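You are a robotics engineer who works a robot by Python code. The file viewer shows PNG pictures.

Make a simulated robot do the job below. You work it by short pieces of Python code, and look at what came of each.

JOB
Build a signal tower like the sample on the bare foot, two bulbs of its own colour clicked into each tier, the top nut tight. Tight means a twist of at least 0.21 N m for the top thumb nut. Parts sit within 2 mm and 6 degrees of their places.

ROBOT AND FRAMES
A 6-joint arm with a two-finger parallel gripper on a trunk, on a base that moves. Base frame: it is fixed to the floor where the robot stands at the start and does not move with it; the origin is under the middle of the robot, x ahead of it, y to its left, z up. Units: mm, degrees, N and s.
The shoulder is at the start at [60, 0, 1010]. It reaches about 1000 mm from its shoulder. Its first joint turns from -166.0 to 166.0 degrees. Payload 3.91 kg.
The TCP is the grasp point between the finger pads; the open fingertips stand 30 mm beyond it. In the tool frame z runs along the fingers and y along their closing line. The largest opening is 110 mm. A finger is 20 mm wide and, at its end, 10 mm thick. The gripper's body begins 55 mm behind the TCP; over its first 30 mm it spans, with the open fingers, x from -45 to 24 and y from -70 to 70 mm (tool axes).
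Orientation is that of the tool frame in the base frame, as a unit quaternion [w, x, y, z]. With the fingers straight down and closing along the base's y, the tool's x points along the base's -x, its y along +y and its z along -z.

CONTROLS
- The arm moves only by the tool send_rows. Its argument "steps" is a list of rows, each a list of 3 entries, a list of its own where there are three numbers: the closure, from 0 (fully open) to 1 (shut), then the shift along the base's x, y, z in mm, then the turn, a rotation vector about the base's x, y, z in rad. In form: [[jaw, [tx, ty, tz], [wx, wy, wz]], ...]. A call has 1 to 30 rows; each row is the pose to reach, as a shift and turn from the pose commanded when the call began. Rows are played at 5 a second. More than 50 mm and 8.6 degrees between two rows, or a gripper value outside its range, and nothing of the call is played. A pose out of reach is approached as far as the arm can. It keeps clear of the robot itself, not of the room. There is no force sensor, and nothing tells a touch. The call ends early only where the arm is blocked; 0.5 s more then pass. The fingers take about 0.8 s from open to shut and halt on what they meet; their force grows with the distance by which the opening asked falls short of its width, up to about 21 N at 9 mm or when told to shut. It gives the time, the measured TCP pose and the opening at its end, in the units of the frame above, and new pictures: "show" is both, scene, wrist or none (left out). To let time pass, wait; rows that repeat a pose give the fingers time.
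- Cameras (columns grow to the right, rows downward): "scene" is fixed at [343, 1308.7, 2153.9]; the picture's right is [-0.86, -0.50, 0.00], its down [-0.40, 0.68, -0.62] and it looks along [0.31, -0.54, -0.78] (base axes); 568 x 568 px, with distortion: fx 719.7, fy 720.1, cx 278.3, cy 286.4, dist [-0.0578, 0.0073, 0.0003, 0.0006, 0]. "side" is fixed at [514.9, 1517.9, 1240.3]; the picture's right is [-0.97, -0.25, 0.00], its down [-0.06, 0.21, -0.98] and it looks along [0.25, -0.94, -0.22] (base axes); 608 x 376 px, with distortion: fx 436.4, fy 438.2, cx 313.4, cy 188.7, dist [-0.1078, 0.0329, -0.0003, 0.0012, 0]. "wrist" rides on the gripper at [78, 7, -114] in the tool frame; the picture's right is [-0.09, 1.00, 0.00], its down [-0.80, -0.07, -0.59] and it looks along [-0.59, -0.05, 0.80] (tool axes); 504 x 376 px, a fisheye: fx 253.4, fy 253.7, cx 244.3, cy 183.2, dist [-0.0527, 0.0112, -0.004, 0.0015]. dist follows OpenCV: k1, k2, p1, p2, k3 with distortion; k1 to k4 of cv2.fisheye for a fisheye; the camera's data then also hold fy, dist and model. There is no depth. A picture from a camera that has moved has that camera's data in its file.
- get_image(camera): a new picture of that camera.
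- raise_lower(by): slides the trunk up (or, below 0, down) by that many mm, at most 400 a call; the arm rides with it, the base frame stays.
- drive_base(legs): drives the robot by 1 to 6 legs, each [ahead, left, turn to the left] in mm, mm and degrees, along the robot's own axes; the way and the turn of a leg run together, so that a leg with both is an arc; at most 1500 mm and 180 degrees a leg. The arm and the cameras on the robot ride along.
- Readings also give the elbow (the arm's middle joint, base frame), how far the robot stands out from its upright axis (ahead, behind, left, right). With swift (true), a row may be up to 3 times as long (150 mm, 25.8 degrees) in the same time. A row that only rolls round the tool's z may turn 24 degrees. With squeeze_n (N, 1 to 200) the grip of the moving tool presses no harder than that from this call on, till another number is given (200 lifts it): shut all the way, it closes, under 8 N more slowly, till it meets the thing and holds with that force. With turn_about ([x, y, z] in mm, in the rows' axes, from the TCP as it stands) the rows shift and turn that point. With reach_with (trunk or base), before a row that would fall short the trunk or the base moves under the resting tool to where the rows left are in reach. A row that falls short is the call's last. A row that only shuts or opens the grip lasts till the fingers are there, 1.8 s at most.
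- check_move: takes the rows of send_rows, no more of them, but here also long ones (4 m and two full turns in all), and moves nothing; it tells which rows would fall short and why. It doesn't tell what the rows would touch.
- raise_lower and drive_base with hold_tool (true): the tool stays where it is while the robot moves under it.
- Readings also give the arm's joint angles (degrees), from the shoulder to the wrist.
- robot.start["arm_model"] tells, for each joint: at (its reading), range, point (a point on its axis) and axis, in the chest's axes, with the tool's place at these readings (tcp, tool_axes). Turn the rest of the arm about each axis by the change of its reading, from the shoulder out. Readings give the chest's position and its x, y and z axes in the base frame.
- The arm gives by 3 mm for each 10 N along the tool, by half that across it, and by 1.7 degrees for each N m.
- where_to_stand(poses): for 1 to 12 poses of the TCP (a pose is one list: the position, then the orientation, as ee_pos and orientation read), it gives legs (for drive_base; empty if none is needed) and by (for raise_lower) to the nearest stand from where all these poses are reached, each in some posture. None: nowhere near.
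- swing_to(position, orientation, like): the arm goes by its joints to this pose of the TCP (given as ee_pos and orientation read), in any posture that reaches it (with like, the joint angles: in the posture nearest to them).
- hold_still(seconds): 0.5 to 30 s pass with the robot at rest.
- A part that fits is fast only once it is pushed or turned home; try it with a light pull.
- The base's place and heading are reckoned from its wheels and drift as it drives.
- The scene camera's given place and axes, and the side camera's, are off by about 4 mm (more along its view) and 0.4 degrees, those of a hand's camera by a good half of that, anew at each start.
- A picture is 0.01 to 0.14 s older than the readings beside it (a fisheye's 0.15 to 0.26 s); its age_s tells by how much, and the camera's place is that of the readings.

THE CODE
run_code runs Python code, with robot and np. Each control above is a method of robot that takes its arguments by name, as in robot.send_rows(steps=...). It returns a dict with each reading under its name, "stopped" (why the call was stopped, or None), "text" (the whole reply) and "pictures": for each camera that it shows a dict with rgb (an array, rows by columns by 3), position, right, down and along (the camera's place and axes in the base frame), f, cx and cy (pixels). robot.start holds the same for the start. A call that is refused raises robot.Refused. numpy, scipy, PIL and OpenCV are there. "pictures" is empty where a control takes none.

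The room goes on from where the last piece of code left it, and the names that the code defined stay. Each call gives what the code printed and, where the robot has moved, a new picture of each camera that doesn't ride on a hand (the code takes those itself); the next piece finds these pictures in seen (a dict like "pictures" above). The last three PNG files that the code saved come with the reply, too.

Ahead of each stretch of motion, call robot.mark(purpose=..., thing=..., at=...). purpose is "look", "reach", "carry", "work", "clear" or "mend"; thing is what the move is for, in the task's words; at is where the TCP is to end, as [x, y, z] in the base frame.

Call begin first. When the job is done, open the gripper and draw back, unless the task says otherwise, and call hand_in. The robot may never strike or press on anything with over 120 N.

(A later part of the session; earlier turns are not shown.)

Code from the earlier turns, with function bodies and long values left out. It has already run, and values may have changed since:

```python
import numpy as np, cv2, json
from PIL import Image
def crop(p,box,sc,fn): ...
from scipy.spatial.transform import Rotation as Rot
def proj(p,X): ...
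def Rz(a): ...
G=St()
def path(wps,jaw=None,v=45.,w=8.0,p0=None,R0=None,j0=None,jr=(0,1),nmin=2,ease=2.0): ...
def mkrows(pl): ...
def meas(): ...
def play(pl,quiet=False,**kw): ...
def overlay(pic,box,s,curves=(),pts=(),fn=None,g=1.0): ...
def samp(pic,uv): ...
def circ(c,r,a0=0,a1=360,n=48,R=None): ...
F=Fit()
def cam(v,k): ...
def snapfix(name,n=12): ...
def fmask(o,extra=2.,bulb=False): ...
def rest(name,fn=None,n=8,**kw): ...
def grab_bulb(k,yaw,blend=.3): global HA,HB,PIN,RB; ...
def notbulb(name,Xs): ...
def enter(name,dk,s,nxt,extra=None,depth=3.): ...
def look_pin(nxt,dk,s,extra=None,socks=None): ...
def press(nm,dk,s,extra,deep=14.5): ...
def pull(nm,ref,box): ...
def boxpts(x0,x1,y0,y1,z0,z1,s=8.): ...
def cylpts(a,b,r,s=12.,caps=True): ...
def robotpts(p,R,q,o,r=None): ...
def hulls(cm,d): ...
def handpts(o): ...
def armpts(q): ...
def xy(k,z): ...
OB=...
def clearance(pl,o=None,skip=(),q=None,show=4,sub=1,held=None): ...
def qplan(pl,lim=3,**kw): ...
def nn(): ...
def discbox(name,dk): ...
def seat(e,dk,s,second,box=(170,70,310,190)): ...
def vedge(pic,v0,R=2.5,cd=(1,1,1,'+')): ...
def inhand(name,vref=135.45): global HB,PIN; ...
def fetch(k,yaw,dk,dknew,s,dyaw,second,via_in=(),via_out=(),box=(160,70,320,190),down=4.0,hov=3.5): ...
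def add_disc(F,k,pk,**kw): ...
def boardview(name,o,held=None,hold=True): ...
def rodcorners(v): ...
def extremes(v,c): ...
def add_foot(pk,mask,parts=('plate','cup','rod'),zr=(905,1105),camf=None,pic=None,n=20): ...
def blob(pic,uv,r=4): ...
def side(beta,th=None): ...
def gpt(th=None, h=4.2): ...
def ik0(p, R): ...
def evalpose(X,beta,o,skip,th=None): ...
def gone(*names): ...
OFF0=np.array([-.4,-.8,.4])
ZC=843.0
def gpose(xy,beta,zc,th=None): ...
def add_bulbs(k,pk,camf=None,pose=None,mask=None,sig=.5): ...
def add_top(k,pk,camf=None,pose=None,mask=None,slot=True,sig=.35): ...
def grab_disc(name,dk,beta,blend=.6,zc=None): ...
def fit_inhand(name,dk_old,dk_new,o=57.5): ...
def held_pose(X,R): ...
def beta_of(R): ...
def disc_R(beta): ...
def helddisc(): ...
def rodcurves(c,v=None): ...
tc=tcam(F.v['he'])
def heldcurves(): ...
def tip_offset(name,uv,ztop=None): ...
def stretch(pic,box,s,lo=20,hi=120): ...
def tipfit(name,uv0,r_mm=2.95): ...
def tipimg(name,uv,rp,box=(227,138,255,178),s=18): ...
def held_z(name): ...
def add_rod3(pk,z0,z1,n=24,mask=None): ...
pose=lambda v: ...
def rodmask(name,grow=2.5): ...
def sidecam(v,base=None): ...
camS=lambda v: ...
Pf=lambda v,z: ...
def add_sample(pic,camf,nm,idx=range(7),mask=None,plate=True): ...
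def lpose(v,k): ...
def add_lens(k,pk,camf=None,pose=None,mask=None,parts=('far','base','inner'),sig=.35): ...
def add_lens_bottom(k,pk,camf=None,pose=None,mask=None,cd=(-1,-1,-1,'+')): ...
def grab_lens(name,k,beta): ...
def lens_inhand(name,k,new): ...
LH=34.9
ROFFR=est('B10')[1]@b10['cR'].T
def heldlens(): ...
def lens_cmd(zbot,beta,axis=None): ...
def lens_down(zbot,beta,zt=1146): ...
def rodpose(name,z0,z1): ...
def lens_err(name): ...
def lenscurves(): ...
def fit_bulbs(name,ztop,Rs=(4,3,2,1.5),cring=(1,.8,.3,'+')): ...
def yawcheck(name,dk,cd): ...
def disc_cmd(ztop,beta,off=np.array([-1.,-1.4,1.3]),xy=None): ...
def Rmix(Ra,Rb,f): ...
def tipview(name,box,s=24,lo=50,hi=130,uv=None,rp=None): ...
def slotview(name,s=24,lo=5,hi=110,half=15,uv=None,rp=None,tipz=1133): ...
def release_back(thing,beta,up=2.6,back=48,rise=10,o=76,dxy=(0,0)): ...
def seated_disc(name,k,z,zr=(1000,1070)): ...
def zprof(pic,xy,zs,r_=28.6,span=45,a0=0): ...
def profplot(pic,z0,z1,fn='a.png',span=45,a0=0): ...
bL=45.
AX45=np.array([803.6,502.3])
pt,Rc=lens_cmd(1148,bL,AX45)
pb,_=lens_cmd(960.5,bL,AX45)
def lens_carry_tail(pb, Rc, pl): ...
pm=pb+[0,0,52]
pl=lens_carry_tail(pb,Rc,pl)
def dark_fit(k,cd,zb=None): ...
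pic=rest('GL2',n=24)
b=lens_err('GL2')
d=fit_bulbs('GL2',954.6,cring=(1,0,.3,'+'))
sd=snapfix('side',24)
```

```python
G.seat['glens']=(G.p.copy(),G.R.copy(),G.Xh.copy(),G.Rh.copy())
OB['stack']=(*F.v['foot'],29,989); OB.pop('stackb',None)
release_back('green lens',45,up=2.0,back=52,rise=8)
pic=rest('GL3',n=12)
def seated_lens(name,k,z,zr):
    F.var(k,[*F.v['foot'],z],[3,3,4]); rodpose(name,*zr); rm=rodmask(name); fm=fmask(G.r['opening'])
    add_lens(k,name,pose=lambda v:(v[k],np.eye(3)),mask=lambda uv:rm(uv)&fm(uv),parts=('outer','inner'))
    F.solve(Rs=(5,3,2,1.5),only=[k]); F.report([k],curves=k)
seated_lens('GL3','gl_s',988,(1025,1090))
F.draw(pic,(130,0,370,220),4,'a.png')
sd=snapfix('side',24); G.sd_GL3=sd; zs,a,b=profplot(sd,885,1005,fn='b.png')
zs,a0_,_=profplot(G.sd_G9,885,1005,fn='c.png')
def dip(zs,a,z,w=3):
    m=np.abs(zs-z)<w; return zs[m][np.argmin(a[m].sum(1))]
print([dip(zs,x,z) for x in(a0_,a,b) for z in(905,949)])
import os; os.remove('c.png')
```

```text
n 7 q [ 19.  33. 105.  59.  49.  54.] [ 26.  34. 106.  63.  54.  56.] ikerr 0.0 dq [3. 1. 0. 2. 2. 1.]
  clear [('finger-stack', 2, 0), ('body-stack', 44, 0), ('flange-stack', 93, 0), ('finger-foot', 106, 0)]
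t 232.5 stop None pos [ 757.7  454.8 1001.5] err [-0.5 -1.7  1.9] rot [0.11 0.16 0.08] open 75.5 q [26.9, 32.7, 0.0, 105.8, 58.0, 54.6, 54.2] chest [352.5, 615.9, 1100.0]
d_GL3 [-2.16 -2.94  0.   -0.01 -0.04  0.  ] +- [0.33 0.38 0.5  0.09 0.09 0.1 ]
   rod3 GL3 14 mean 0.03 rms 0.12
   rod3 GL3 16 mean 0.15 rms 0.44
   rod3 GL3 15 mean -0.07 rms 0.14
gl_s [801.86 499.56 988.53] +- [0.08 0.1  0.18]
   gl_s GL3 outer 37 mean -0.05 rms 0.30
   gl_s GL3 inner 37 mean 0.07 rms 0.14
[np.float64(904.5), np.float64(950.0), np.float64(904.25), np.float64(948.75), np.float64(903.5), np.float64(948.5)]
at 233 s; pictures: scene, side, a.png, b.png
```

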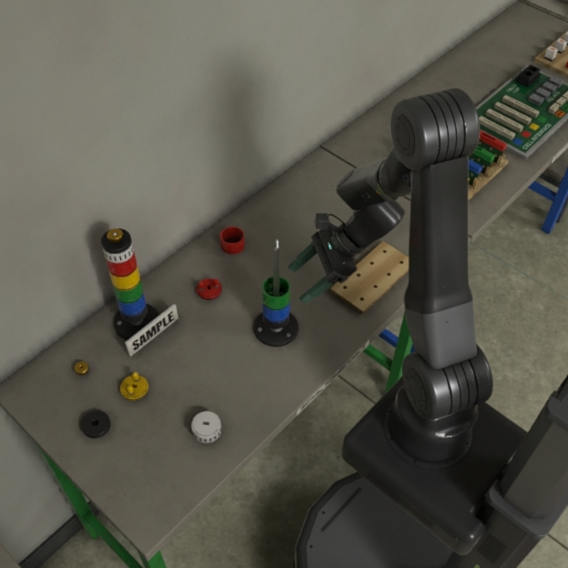

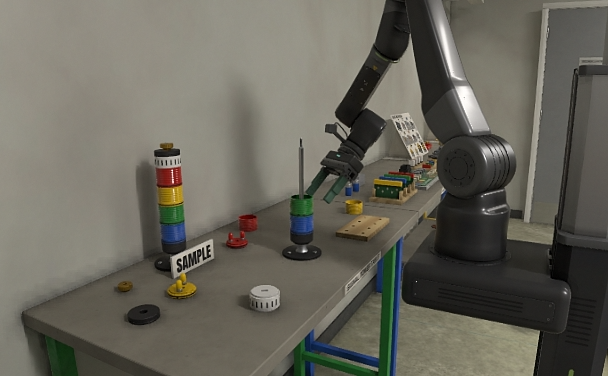

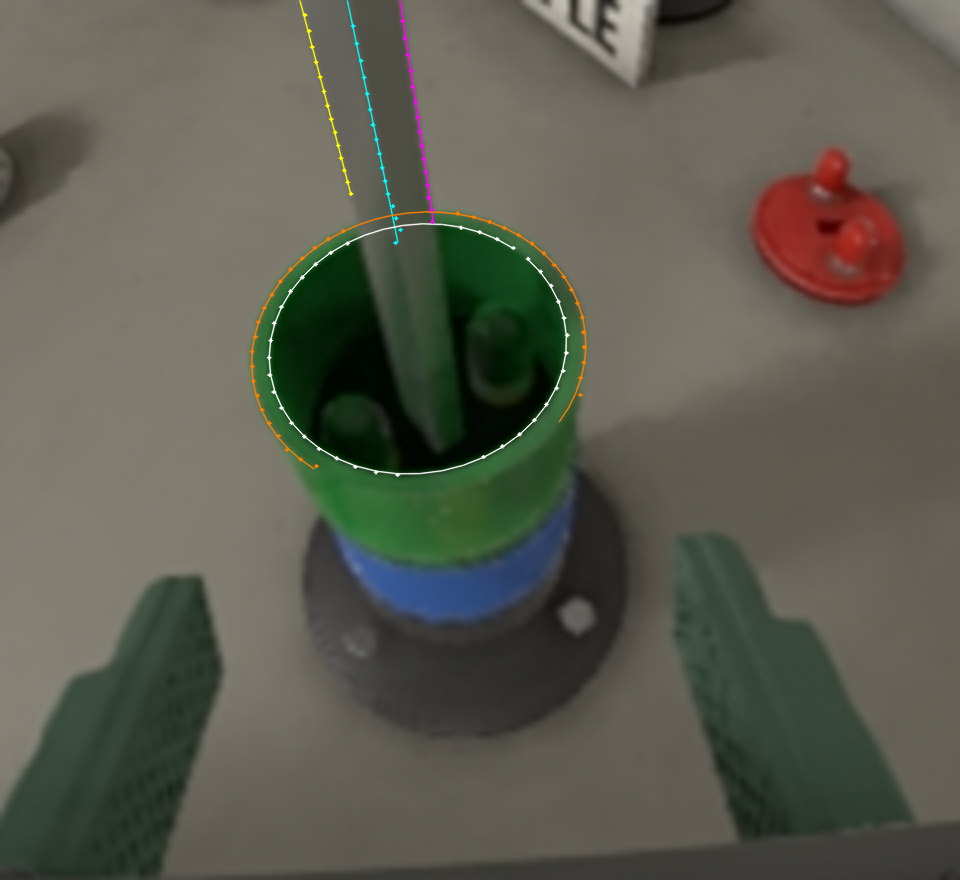

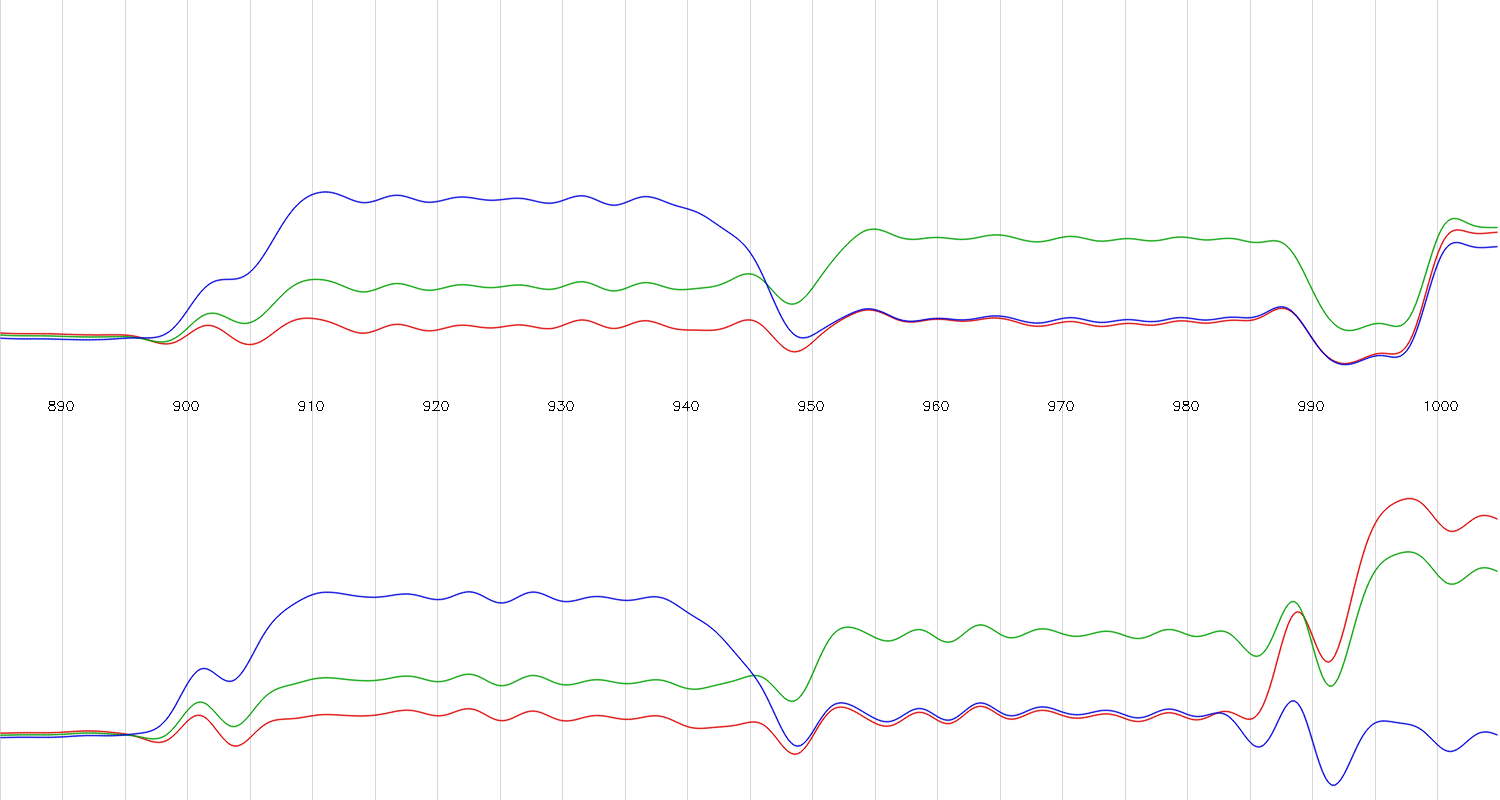

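```python
profplot(G.sd_GL3,885,1005,fn='b.png',span=25,a0=20)
A_=overlay(G.sd_GL3,(280,185,325,255),12,[],g=.7); B_=overlay(G.sd_GL3,(152,190,197,260),12,[],g=.7)
Image.fromarray(np.hstack([A_,B_])).save('a.png')
print([k for k in F.v if not k.startswith('d_')])
# tilt of the lens
for name,k,z in(('L6','bl_t',944.1),('GL3','gl_t',988.5)):
    F.var(k,[*F.v['foot'],z,0,0],[3,3,4,4,4]); rm=rodmask(name); fm=fmask(76)
    add_lens(k,name,pose=lambda v,k=k:(v[k][:3],Rot.from_rotvec(np.radians([v[k][3],v[k][4],0])).as_matrix()),mask=lambda uv,rm=rm,fm=fm:rm(uv)&fm(uv),parts=('outer','inner'))
    F.solve(Rs=(5,3,2,1.5),only=[k]); F.report([k],curves=k)
```

```text
['he', 'fg', 'bulb', 'y1', 'b1', 'r1', 'g1', 'g2', 'r2', 'b2', 'y2', 'board', 'dg', 'bdisc', 'gdisc', 'rdisc', 'ydisc', 'bdisc2', 'gdisc1', 'gdisc2', 'ydisc1', 'ydisc2', 'rdisc1', 'hr', 'rdisc2', 'foot', 'fgm', 'rod', 'bh', 'bdisc3', 'bdisc4', 'dd', 'so', 'fg2', 'dz', 'dzy', 'yxy', 'sam', 'sz', 'sr', 'lg', 'blens', 'glens', 'rlens', 'ylens', 'blens1', 'blens2', 'bb_L3', 'bb_L4', 'bb_L5b', 'lb_L3', 'lb_L4', 'lb_L5b', 'bl_s', 'gdisc3', 'gdisc4', 'yc_Gg', 'yc_Gh', 'gd_s', 'glens0', 'glens1', 'glens2', 'bb_GL1', 'bb_GL2', 'lb_GL2', 'gl_s']
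bl_t [803.76 500.04 943.92   0.34  -0.46] +- [0.05 0.14 0.26 0.38 0.32]
   bl_t L6 outer 39 mean 0.01 rms 0.29
   bl_t L6 inner 39 mean 0.01 rms 0.20
gl_t [801.9  499.63 988.35   0.2   -0.33] +- [0.09 0.12 0.26 0.36 0.35]
   gl_t GL3 outer 37 mean -0.04 rms 0.30
   gl_t GL3 inner 37 mean 0.06 rms 0.15
at 233 s; pictures: b.png, a.png
```

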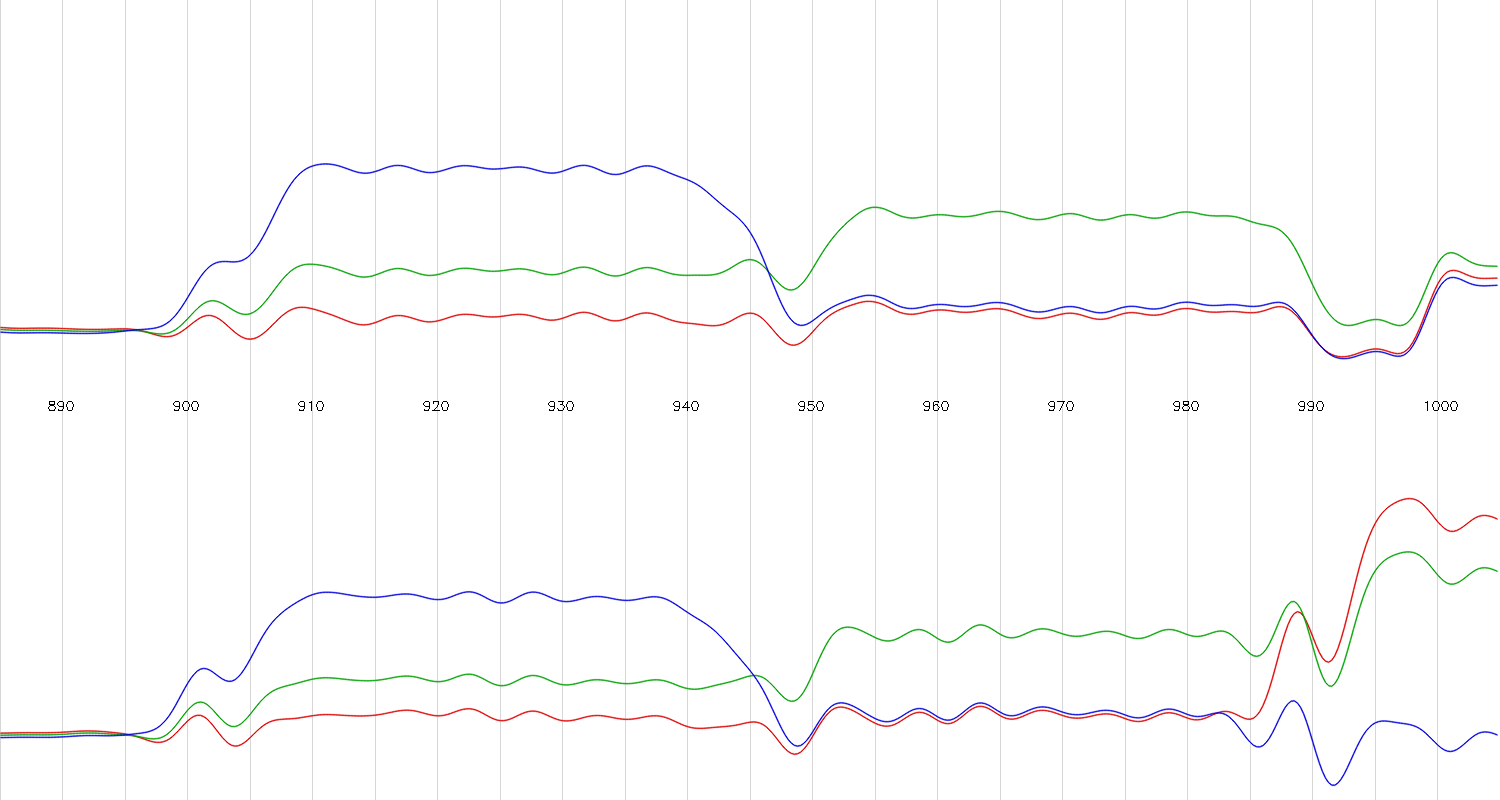

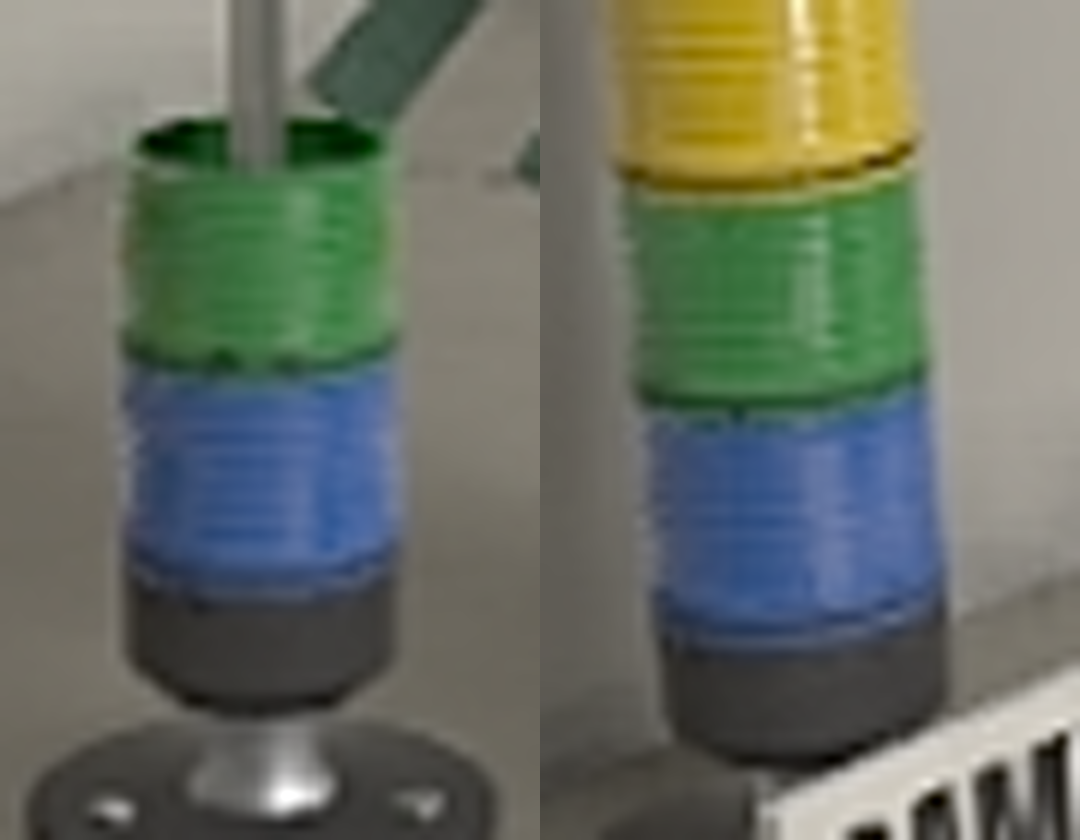

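```python
def ring_profile(name,Xh,Rh,ch,az0=50,az1=310):
    # intensity up the inner wall of the held lens, by height above its bottom
    pic=G.pics[name]; c=cam(F.v,name); rm=rodmask(name,4) if name[:3]!='GLg' and name!='L2' else (lambda uv:np.ones(len(uv),bool))
    cl=Rh.T@(tc['position']-Xh); az=np.degrees(np.arctan2(cl[1],cl[0])); out=[]
    hs=np.arange(-8,12.1,2)
    P0=circ([0,0,0],25.5,az+130,az+290,80); uv0=proj(tc,Xh+(P0+[0,0,-LH])@Rh.T); ok=rm(uv0)
    for h in hs:
        uv=proj(tc,Xh+(P0+[0,0,-LH+h])@Rh.T); out.append(np.median(samp(pic,uv[None])[0][ok,ch]))
    return np.array(out)
_,_,Xg,Rg_=G.seat['glens']
for n_ in('GLg','GL1','GL2'): print(n_,ring_profile(n_,Xg,Rg_,1).round(1))
print([k for k in G.pics if k.startswith('L')])
Xb=G.seat['blens'][2]; Rb=np.array([[-0.062,0.714,0.698],[0.997,0.083,0.004],[-0.055,0.696,-0.716]])
for n_ in('L2','L4','L5b'): print(n_,ring_profile(n_,Xb,Rb,2).round(1))
print(np.arange(-8,12.1,2))
```

```text
GLg [ 2.9  2.5  2.8  5.5 10.7 15.2 17.5 18.9 19.4 20.3 21.2]
GL1 [20.  30.8 41.1 45.5 43.7 35.7 29.8 27.3 27.  27.9 29.1]
GL2 [ 3.6  3.9  5.2  8.5 13.7 18.9 22.6 24.7 26.4 27.9 28.6]
['L1', 'L2', 'L3', 'L4', 'L5', 'L5b', 'L6']
L2 [ 4.7  4.1  4.2  7.  12.8 17.9 20.8 21.9 22.8 23.9 25.1]
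L4 [ 9.7 13.9 16.3 17.6 21.1 26.1 29.5 31.6 32.4 32.7 32.8]
L5b [ 6.1  7.5  9.4 10.7 15.4 19.6 23.  26.2 28.5 30.4 32.3]
[-8. -6. -4. -2.  0.  2.  4.  6.  8. 10. 12.]
at 233 s; pictures: none, as the robot has not moved
```

```python
bY=34.7
pg,Rg=gpose(F.v['ydisc2'],bY,ZC); ph=pg-OFF0+[0,0,26]; print(G.p,ph)
for wps in ([(np.array([705,490,1010.]),side(45)),(np.array([705,590,1015.]),side(45)),(np.array([800,720,990.]),side(40)),(ph+[-40,-12,32],side(36)),(ph,Rg)],
            [(np.array([725,450,1090.]),side(45)),(np.array([770,520,1185.]),side(45)),(np.array([850,680,1130.]),side(40)),(ph+[-20,-12,52],side(36)),(ph,Rg)]):
    pl=path(wps,v=45)
    L,qs=clearance(pl,o=76,show=6)
    r=robot.check_move(steps=mkrows(pl)); print(r['text'][:300])
print(robot.start['arm_model'])
```

```text
[758.23193924 456.48746709 999.57157552] [968.8383212  778.38366276 897.12677771]
n 14 q [-24.  20.  88.  59.  16.  50.] [ 29.  53. 125. 100.  54.  63.] ikerr 0.0 dq [9. 5. 6. 8. 6. 3.]
  clear [('finger-ybulb1', 13, 12), ('finger-ydisc', 17, 13), ('finger-ybulb-1', 17, 13), ('finger-stack', 18, 2), ('finger-table', 28, 13), ('finger-sign7', 35, 13)]
every row is in reach
n 18 q [-25.   6.  88.  46.  16.  55.] [ 30.  53. 107.  99.  68. 113.] ikerr 0.0 dq [ 8.  6.  3. 10.  8. 10.]
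  clear [('finger-ybulb1', 16, 16), ('finger-ydisc', 17, 17), ('finger-ybulb-1', 17, 17), ('finger-rod', 20, 5), ('finger-stack', 25, 0), ('finger-table', 28, 17)]
every row is in reach
{'at': [-70.79, 42.63, 0.0, 64.65, 0.01, 72.67, 61.68], 'range': [[-164.0, 164.0], [-84.0, 118.0], [0.0, 0.0], [2.0, 152.0], [-164.0, 164.0], [-115.0, 115.0], [-172.0, 172.0]], 'point': [[59.8, -1.6, -179.9], [59.7, -1.9, 0.1], [88.5, 80.4, 95.2], [143.4, 237.7, 350.8], [174.7, 327.7, 269.0], [313.1, 527.1, 196.7], [313.1, 527.3, 126.7]], 'axis': [[0.0003, 0.0019, -1.0], [-0.9443, 0.329, 0.0004], [0.0, 0.0, 0.0], [-0.9443, 0.329, 0.0004], [0.3142, 0.9022, -0.2953], [-0.9443, 0.3291, 0.0006], [0.0003, 0.0028, -1.0]], 'slides': [False, False, False, False, False, False, False], 'tcp': [313.2, 527.7, -8.3], 'tool_axes': [[-0.9874, -0.1583, -0.0007], [-0.1583, 0.9874, 0.0027], [0.0003, 0.0028, -1.0]]}
at 233 s; pictures: scene, side
```

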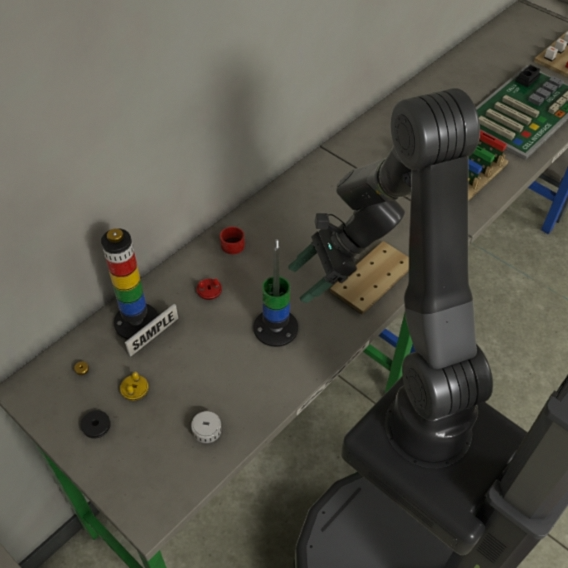

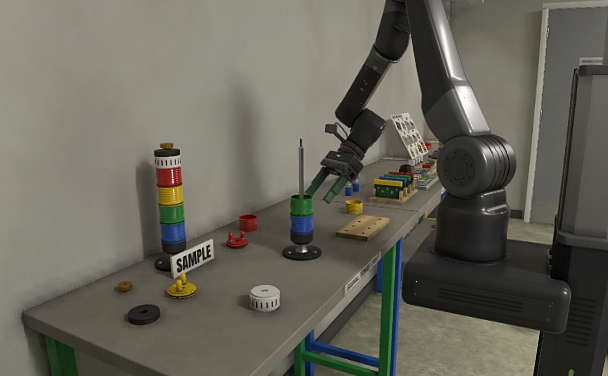

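```python
wps=[(np.array([700,480,1012.]),side(45)),(np.array([700,595,1018.]),side(45)),(np.array([800,722,992.]),side(40)),(ph+[-40,-12,36],side(36)),(ph,Rg)]
pl=path(wps,v=42)
robot.mark(purpose='reach',thing='yellow disc',at=[float(x) for x in pg])
qplan(pl,o=76,show=8); play(pl)
pic=rest('Yh',n=12)
F.var('ydisc3',F.v['ydisc2'],[3,3,6]); add_top('ydisc3','Yh',mask=fmask(G.r['opening'])); F.solve(Rs=(5,3,2,1.5),only=['d_Yh','ydisc3']); F.report(['d_Yh','ydisc3'],curves='ydisc3')
F.draw(pic,(130,60,370,240),4,'a.png')
```

```text
n 16 q [-24.  19.  88.  58.  16.  50.] [ 30.  53. 125.  99.  55.  63.] ikerr 0.0 dq [9. 5. 5. 7. 5. 2.]
  clear [('finger-ybulb1', 14, 14), ('finger-ydisc', 17, 15), ('finger-ybulb-1', 17, 15), ('finger-stack', 21, 0), ('finger-table', 28, 15), ('finger-sign7', 35, 15), ('finger-rod', 43, 0), ('finger-cap', 45, 15)]
t 237.1 stop None pos [969.3 777.4 898. ] err [ 0.5 -1.   0.9] rot [-0.01  0.06  0.07] open 75.5 q [-23.3, 53.1, 0.0, 88.2, 98.8, 16.8, 62.9] chest [353.2, 618.8, 1099.5]
d_Yh [-0.01 -0.02 -1.49 -0.04  0.03  0.  ] +- [0.49 0.49 0.27 0.1  0.1  0.1 ]
ydisc3 [979.98 786.19 -73.31] +- [0.5  0.5  0.37]
   ydisc3 Yh rim 60 mean 0.14 rms 0.28
   ydisc3 Yh ring 10 mean 0.34 rms 0.53
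   ydisc3 Yh slotL 6 mean 0.15 rms 0.29
   ydisc3 Yh slotS 3 mean 0.00 rms 0.16
   ydisc3 Yh ring 10 mean 0.11 rms 0.21
   ydisc3 Yh slotL 6 mean 0.10 rms 0.17
   ydisc3 Yh slotS 3 mean -0.14 rms 0.48
at 238 s; pictures: scene, side, a.png
```

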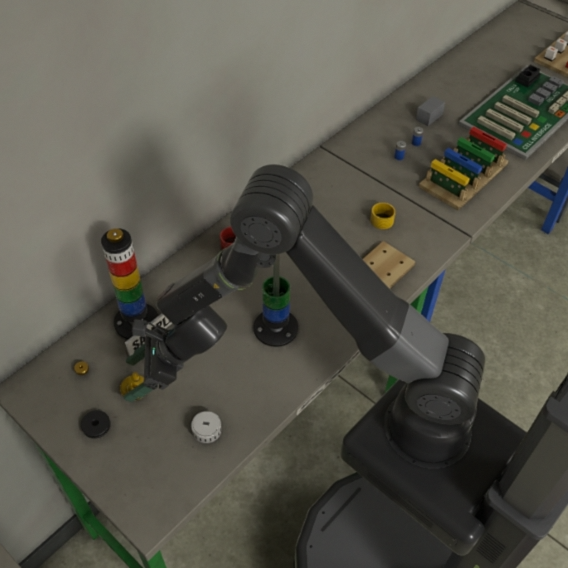

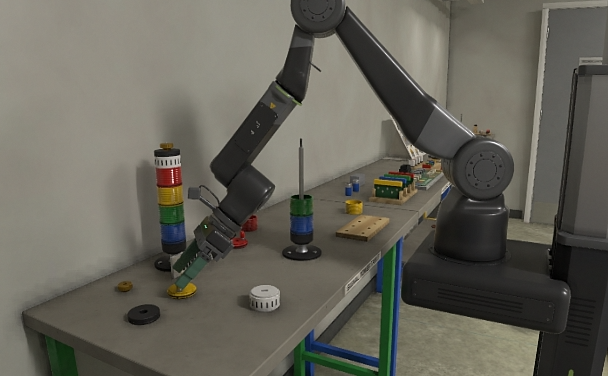

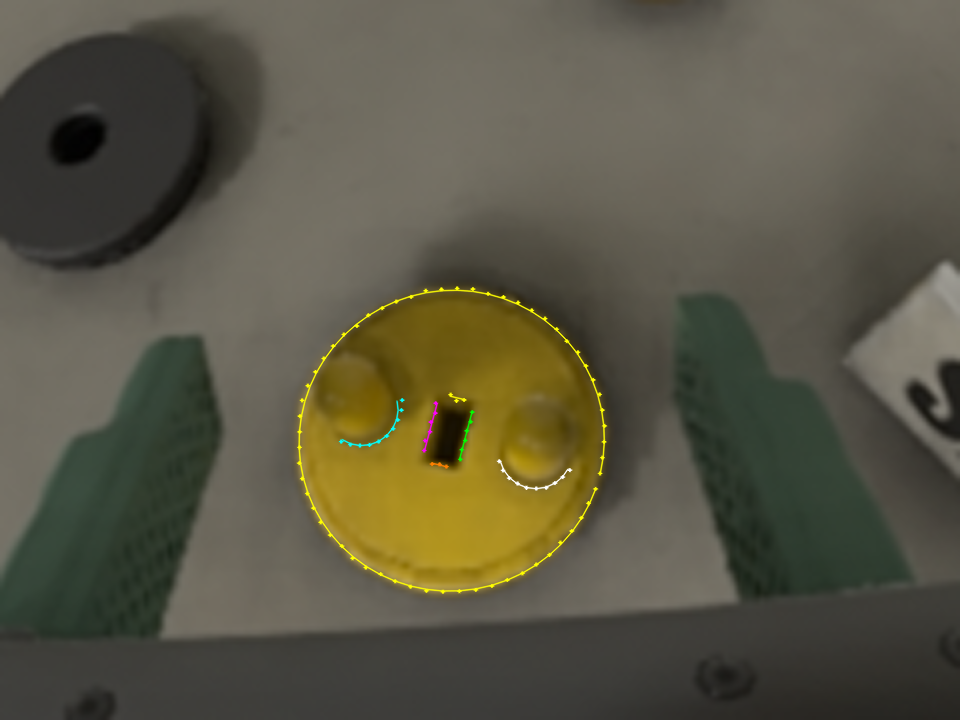

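```python
grab_disc('Yh','ydisc3',bY)
pic=rest('Yg',n=16)
fit_inhand('Yg','ydisc3','ydisc4')
F.report(['ydisc4'],curves='ydisc4')
yawcheck('Yg','ydisc4',None)
F.draw(pic,(180,100,300,220),8,'a.png')
print(beta_of(held_pose([0,0,0],disc_R(95))[1]))
```

```text
t 239.8 stop None pos [969.7 778.2 873.9] err [ 1.1 -0.8  1.3] rot [-0.07  0.08 -0.33] open 54.7 q [-22.5, 56.1, 0.0, 88.0, 107.1, 17.6, 53.9] chest [353.3, 618.9, 1099.5]
d_Yg [-0.05 -0.02 -0.78  0.    0.02 -0.  ] +- [0.49 0.49 0.25 0.1  0.1  0.1 ]
ydisc4 [981.6  787.03 -71.87] +- [0.5  0.5  0.48]
in hand [-2.88  0.03 23.52] corner z 844.29 corner off axis [-0.56 -0.35]
ydisc4 [981.6  787.03 -71.87] +- [0.5  0.5  0.48]
   ydisc4 Yg rim 49 mean 0.02 rms 0.41
   ydisc4 Yg ring 2 mean 1.12 rms 1.12
   ydisc4 Yg slotL 4 mean 0.84 rms 0.85
   ydisc4 Yg slotS 3 mean 0.31 rms 0.41
   ydisc4 Yg ring 7 mean 0.02 rms 0.27
   ydisc4 Yg slotL 6 mean 0.05 rms 0.15
   ydisc4 Yg slotS 3 mean 0.33 rms 0.39
yc_Yg [981.53 786.96 -70.07   5.77  18.26] +- [0.09 0.09 0.24 0.09 0.39]
   yc_Yg bulb 17 mean 0.04 rms 0.37
   yc_Yg bulb 17 mean 0.06 rms 0.27
93.57507020300211
at 240 s; pictures: scene, side, a.png
```

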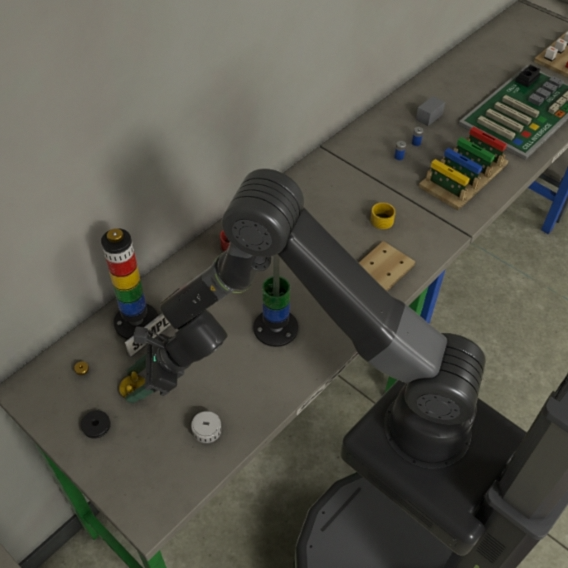

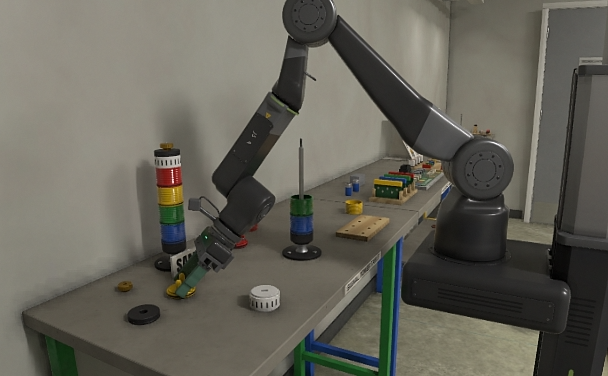

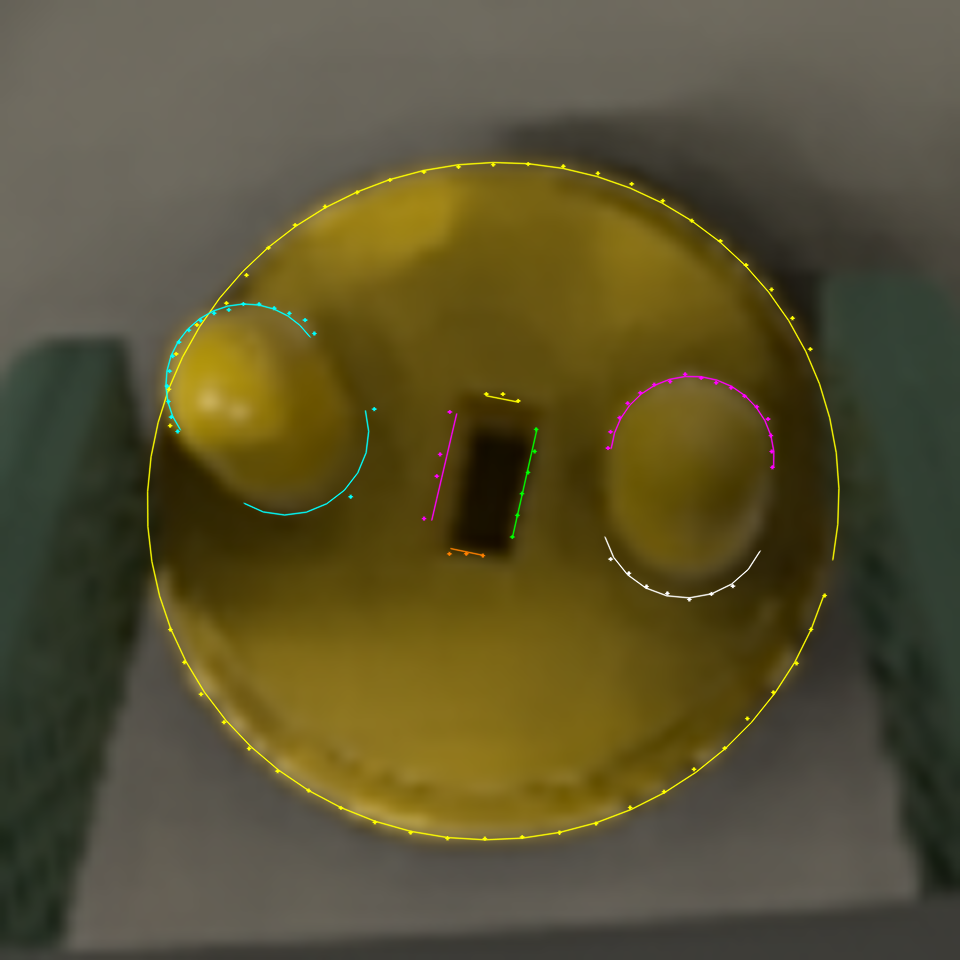

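```python
gone('ydisc')
G.Rh=G.Rh@Rz(1.1)
def disc_cmd2(ztop,beta,ax):
    R_=disc_R(beta); p,R=held_pose([0,0,0],R_); Rc=ROFFR.T@R
    return np.array([ax[0],ax[1],ztop-1.3])-Rc@G.Xh,Rc
pt,Rc=disc_cmd2(1150.0,93,(804.1,501.7)); print(pt,beta_of(Rc))
pl=path([(G.p+[-4,0,40],Rmix(G.R,Rc,.02)),(np.array([885,700,1060.]),Rmix(G.R,Rc,.35)),(pt+[30,95,10],Rmix(G.R,Rc,.75)),(pt+[4,14,20],Rmix(G.R,Rc,.98)),(pt+[0,0,12],Rc)],v=42)
pl=pl[:-1]+[(1.,pt+[0,0,z],Rc) for z in(11,5,1,0)]
robot.mark(purpose='carry',thing='yellow disc',at=[float(x) for x in disc_cmd2(999,93,(804.1,501.7))[0]])
qs=qplan(pl,o=55,held=helddisc(),show=8); print([(round(p[0]),round(p[1]),round(p[2])) for j,p,R in pl])
pd,_=disc_cmd2(998,93,(804.1,501.7)); clearance(path([(pd,Rc)],p0=pt,R0=Rc),o=55,q=qs[-1,:7],show=6);
print(robot.check_move(steps=mkrows(pl))['text'][:200])
```

```text
[ 804.69533811  487.43590049 1167.61799022] 92.53741677804173
n 17 q [-24.  20.  78.  38.  17.  57.] [ 14.  55.  97. 104.  98.  86.] ikerr 0.0 dq [ 5.  6.  4. 12. 10. 13.]
  clear [('held-rod', 1, 16), ('held-table', 13, 0), ('finger-table', 16, 0), ('finger-rod', 20, 16), ('finger-cap', 44, 0), ('finger-sign7', 45, 0), ('held-cap', 47, 0), ('wrist-rod', 49, 5)]
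[(968, 779, 885), (964, 779, 918), (950, 770, 956), (931, 753, 989), (910, 732, 1018), (891, 709, 1048), (877, 686, 1080), (865, 663, 1112), (855, 636, 1143), (843, 606, 1168), (830, 568, 1181), (817, 529, 1186), (808, 497, 1187), (805, 487, 1179), (805, 487, 1173), (805, 487, 1169), (805, 487, 1168)]
n 6 q [14. 28. 80. 37. 80. 44.] [14. 41. 87. 38. 96. 56.] ikerr 0.0 dq [0. 3. 2. 0. 4. 3.]
  clear [('finger-stack', -2, 5), ('finger-rod', 19, 0), ('body-rod', 26, 3), ('camera-rod', 28, 5), ('flange-rod', 52, 4), ('body-stack', 63, 5)]
every row is in reach
at 240 s; pictures: scene, side
```

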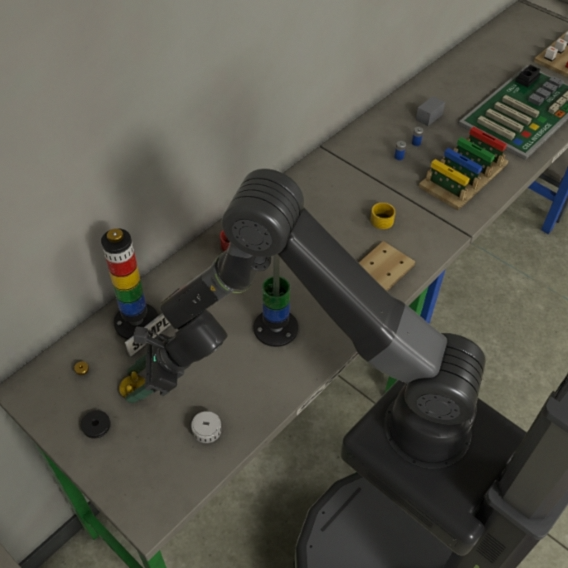

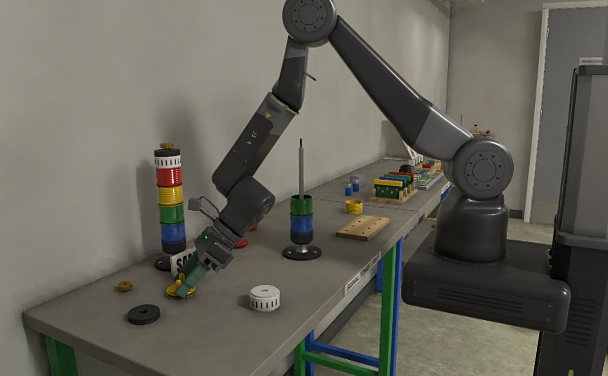

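```python
play(pl)
pic=rest('Y4',n=24); print(held_z('Y4'))
Image.fromarray(slotview('Y4',lo=10,hi=130)).save('a.png')
overlay(pic,(180,100,300,220),7,heldcurves(),fn='b.png',g=.8);
c=cam(F.v,'Y4'); print(tip_offset('Y4',proj(c,[*F.v['foot'],1133])[0]))
```

```text
t 244.6 stop None pos [ 804.1  486.7 1169.2] err [-0.6 -0.7  1.6] rot [ 0.   -0.07 -0.12] open 54.7 q [13.9, 27.3, 0.0, 79.1, 37.7, 97.0, 57.3] chest [352.5, 615.8, 1099.0]
1150.0612148630992
[-0.67011496 -0.82886533  0.        ]
at 245 s; pictures: scene, side, a.png, b.png
```

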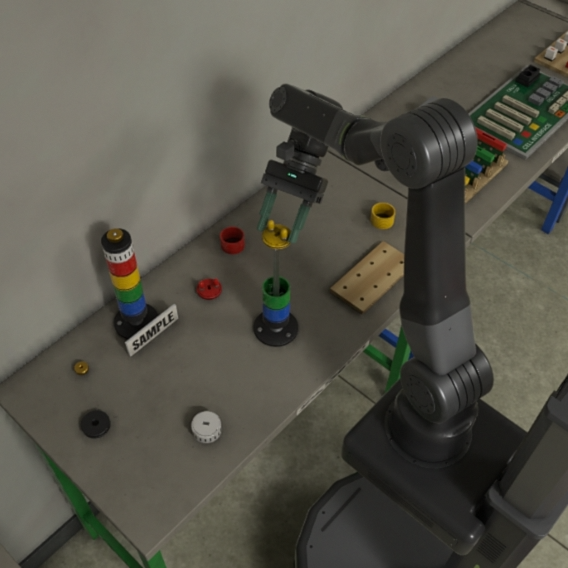

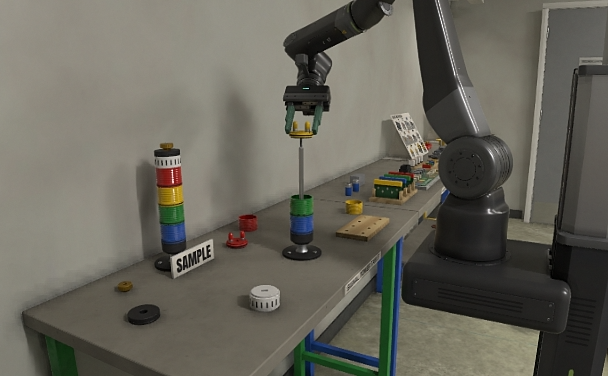

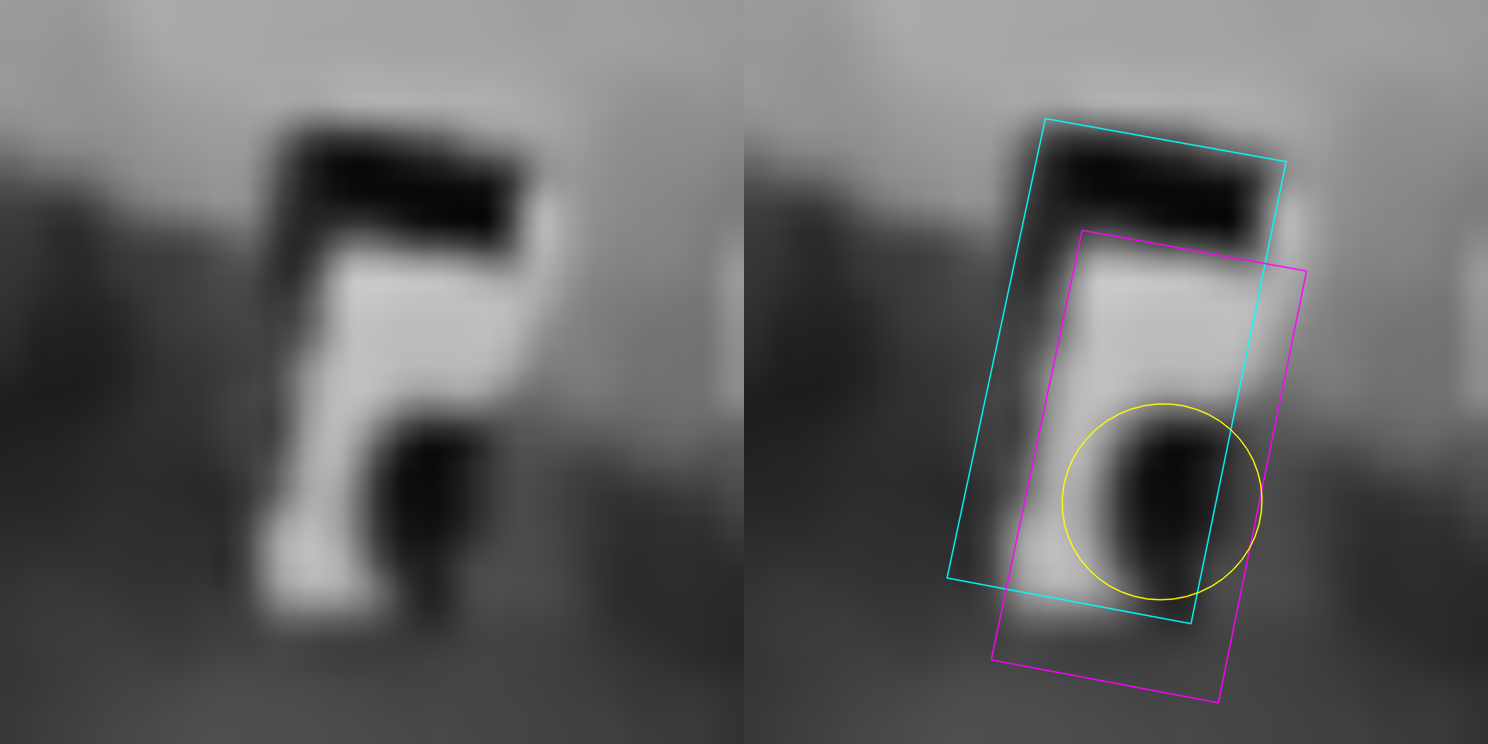

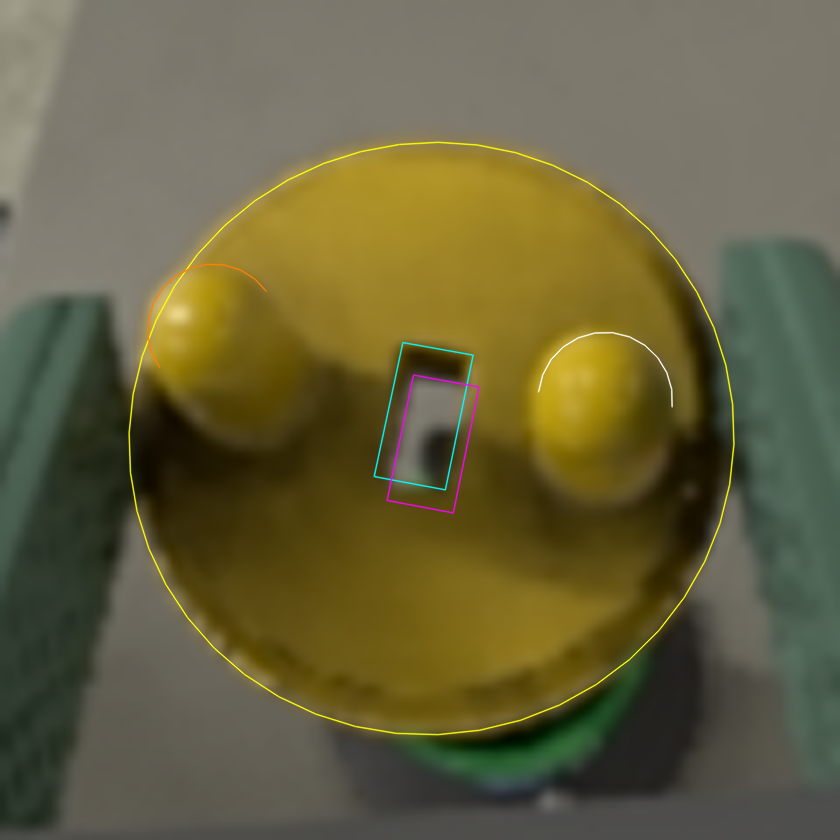

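```python
play(path([(G.p+[0,0,-8.2],None)],v=4))
e=(meas()[0]-G.p); print(e)
if e[2]<3.2:
    play(path([(G.p+[0,0,-14.5],None)],v=7))
pic=rest('Y5',n=24); print(held_z('Y5'))
Image.fromarray(slotview('Y5',lo=10,hi=130)).save('a.png')
overlay(pic,(180,100,300,220),7,heldcurves(),fn='b.png',g=.8);
```

```text
t 246.5 stop None pos [ 803.9  486.  1159.6] err [-0.8 -1.4  0.2] rot [ 0.18 -0.1  -0.04] open 54.7 q [13.9, 27.9, 0.0, 79.8, 37.6, 96.0, 56.6] chest [352.5, 615.7, 1099.0]
[-0.79533811 -1.43590049  0.18200978]
t 247.6 stop None pos [ 804.1  486.6 1146.1] err [-0.6 -0.8  1.2] rot [ 0.18 -0.1  -0.04] open 54.7 q [13.9, 29.0, 0.0, 80.8, 37.5, 94.4, 55.3] chest [352.6, 615.7, 1099.0]
1126.9363251134637
at 248 s; pictures: scene, side, a.png, b.png
```

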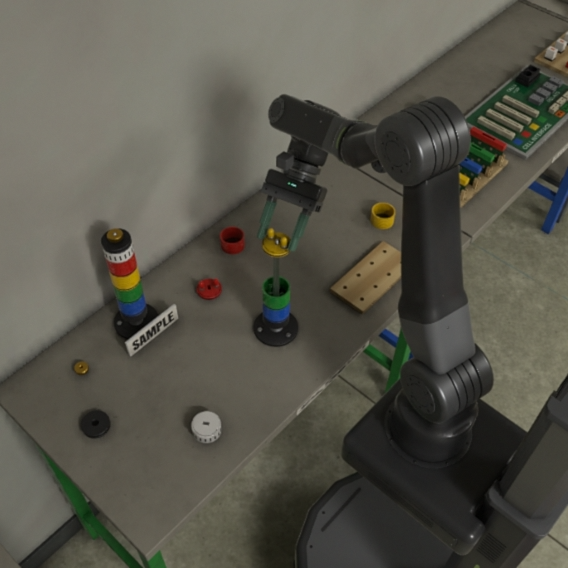

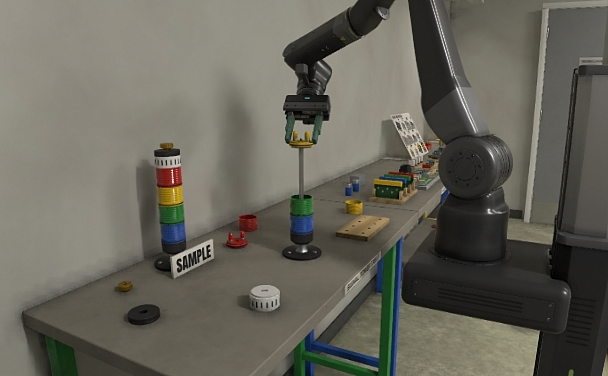

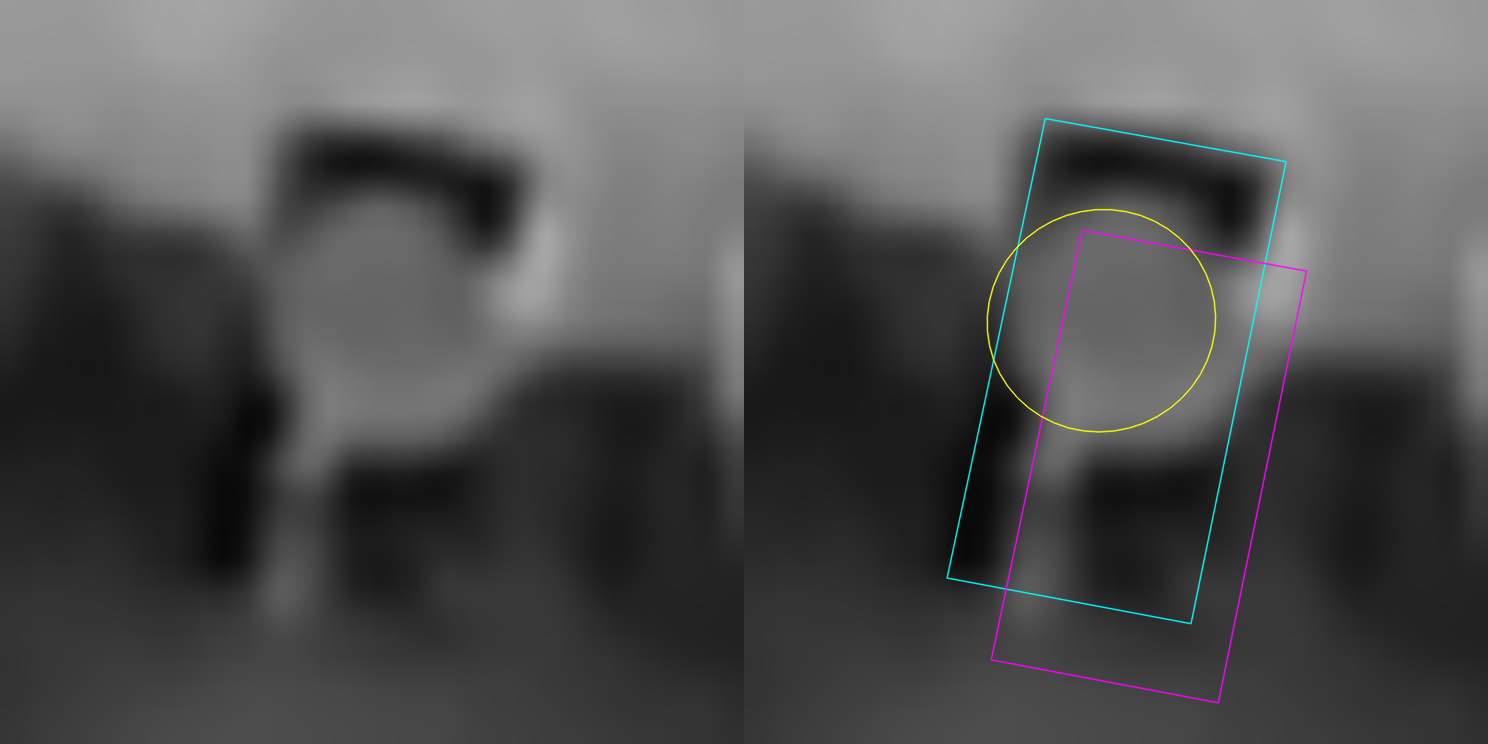

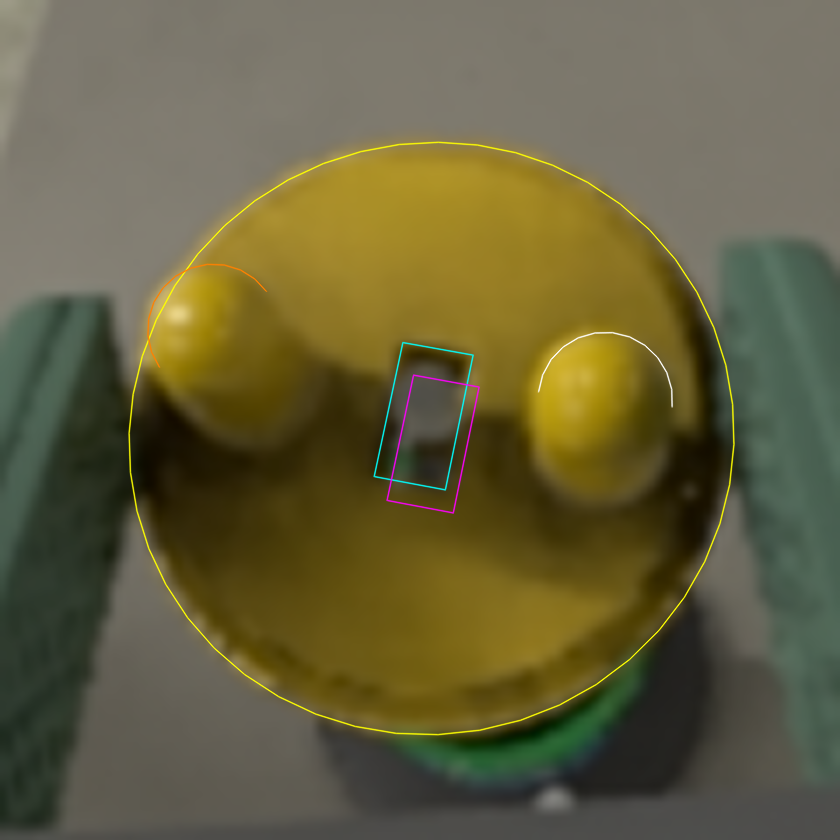

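```python
p1=G.p+[.6,.1,-1]
play([(1.,p1,G.R)]+path([(p1+[0,0,-9.5],None)],p0=p1,v=3))
e=(meas()[0]-G.p)
assert e[2]<3, e
zt=998.2+1.0+5; dz=zt-(G.p[2]+1.2+(G.R@G.Xh)[2]); print(dz)
play(path([(G.p+[0,0,dz],None)],v=18))
pic=rest('Y7',n=16); print(held_z('Y7'))
rodpose('Y7',1030,1095); c=cam(F.v,'Y7'); print('disc - axis',((c['tp']+c['tR']@G.Xh)[:2]-F.v['foot']).round(2))
overlay(pic,(130,0,370,260),4,heldcurves(),fn='b.png',g=.7);
sd=snapfix('side'); crop(sd,(270,160,340,260),9,'a.png')
```

```text
t 249.5 stop None pos [ 805.4  485.5 1136.4] err [ 0.1 -2.   2. ] rot [0.   0.02 0.09] open 54.7 q [13.8, 29.8, 0.0, 81.4, 37.4, 93.2, 54.5] chest [352.5, 615.7, 1099.0]
-112.5
t 251.6 stop None pos [ 805.2  486.7 1021.8] err [-0.1 -0.8 -0.1] rot [0.03 0.2  0.08] open 54.7 q [13.8, 40.5, 0.0, 86.5, 37.9, 80.8, 44.9] chest [352.4, 615.7, 1099.0]
1003.3554562451905
d_Y7 [-1.61 -1.15 -0.    0.05 -0.03 -0.06] +- [0.07 0.16 0.5  0.09 0.05 0.09]
   rod3 Y7 24 mean -0.24 rms 0.53
   rod3 Y7 24 mean 0.09 rms 0.15
   rod3 Y7 24 mean -0.04 rms 0.16
disc - axis [ 0.72 -0.07]
at 252 s; pictures: scene, side, b.png, a.png
```

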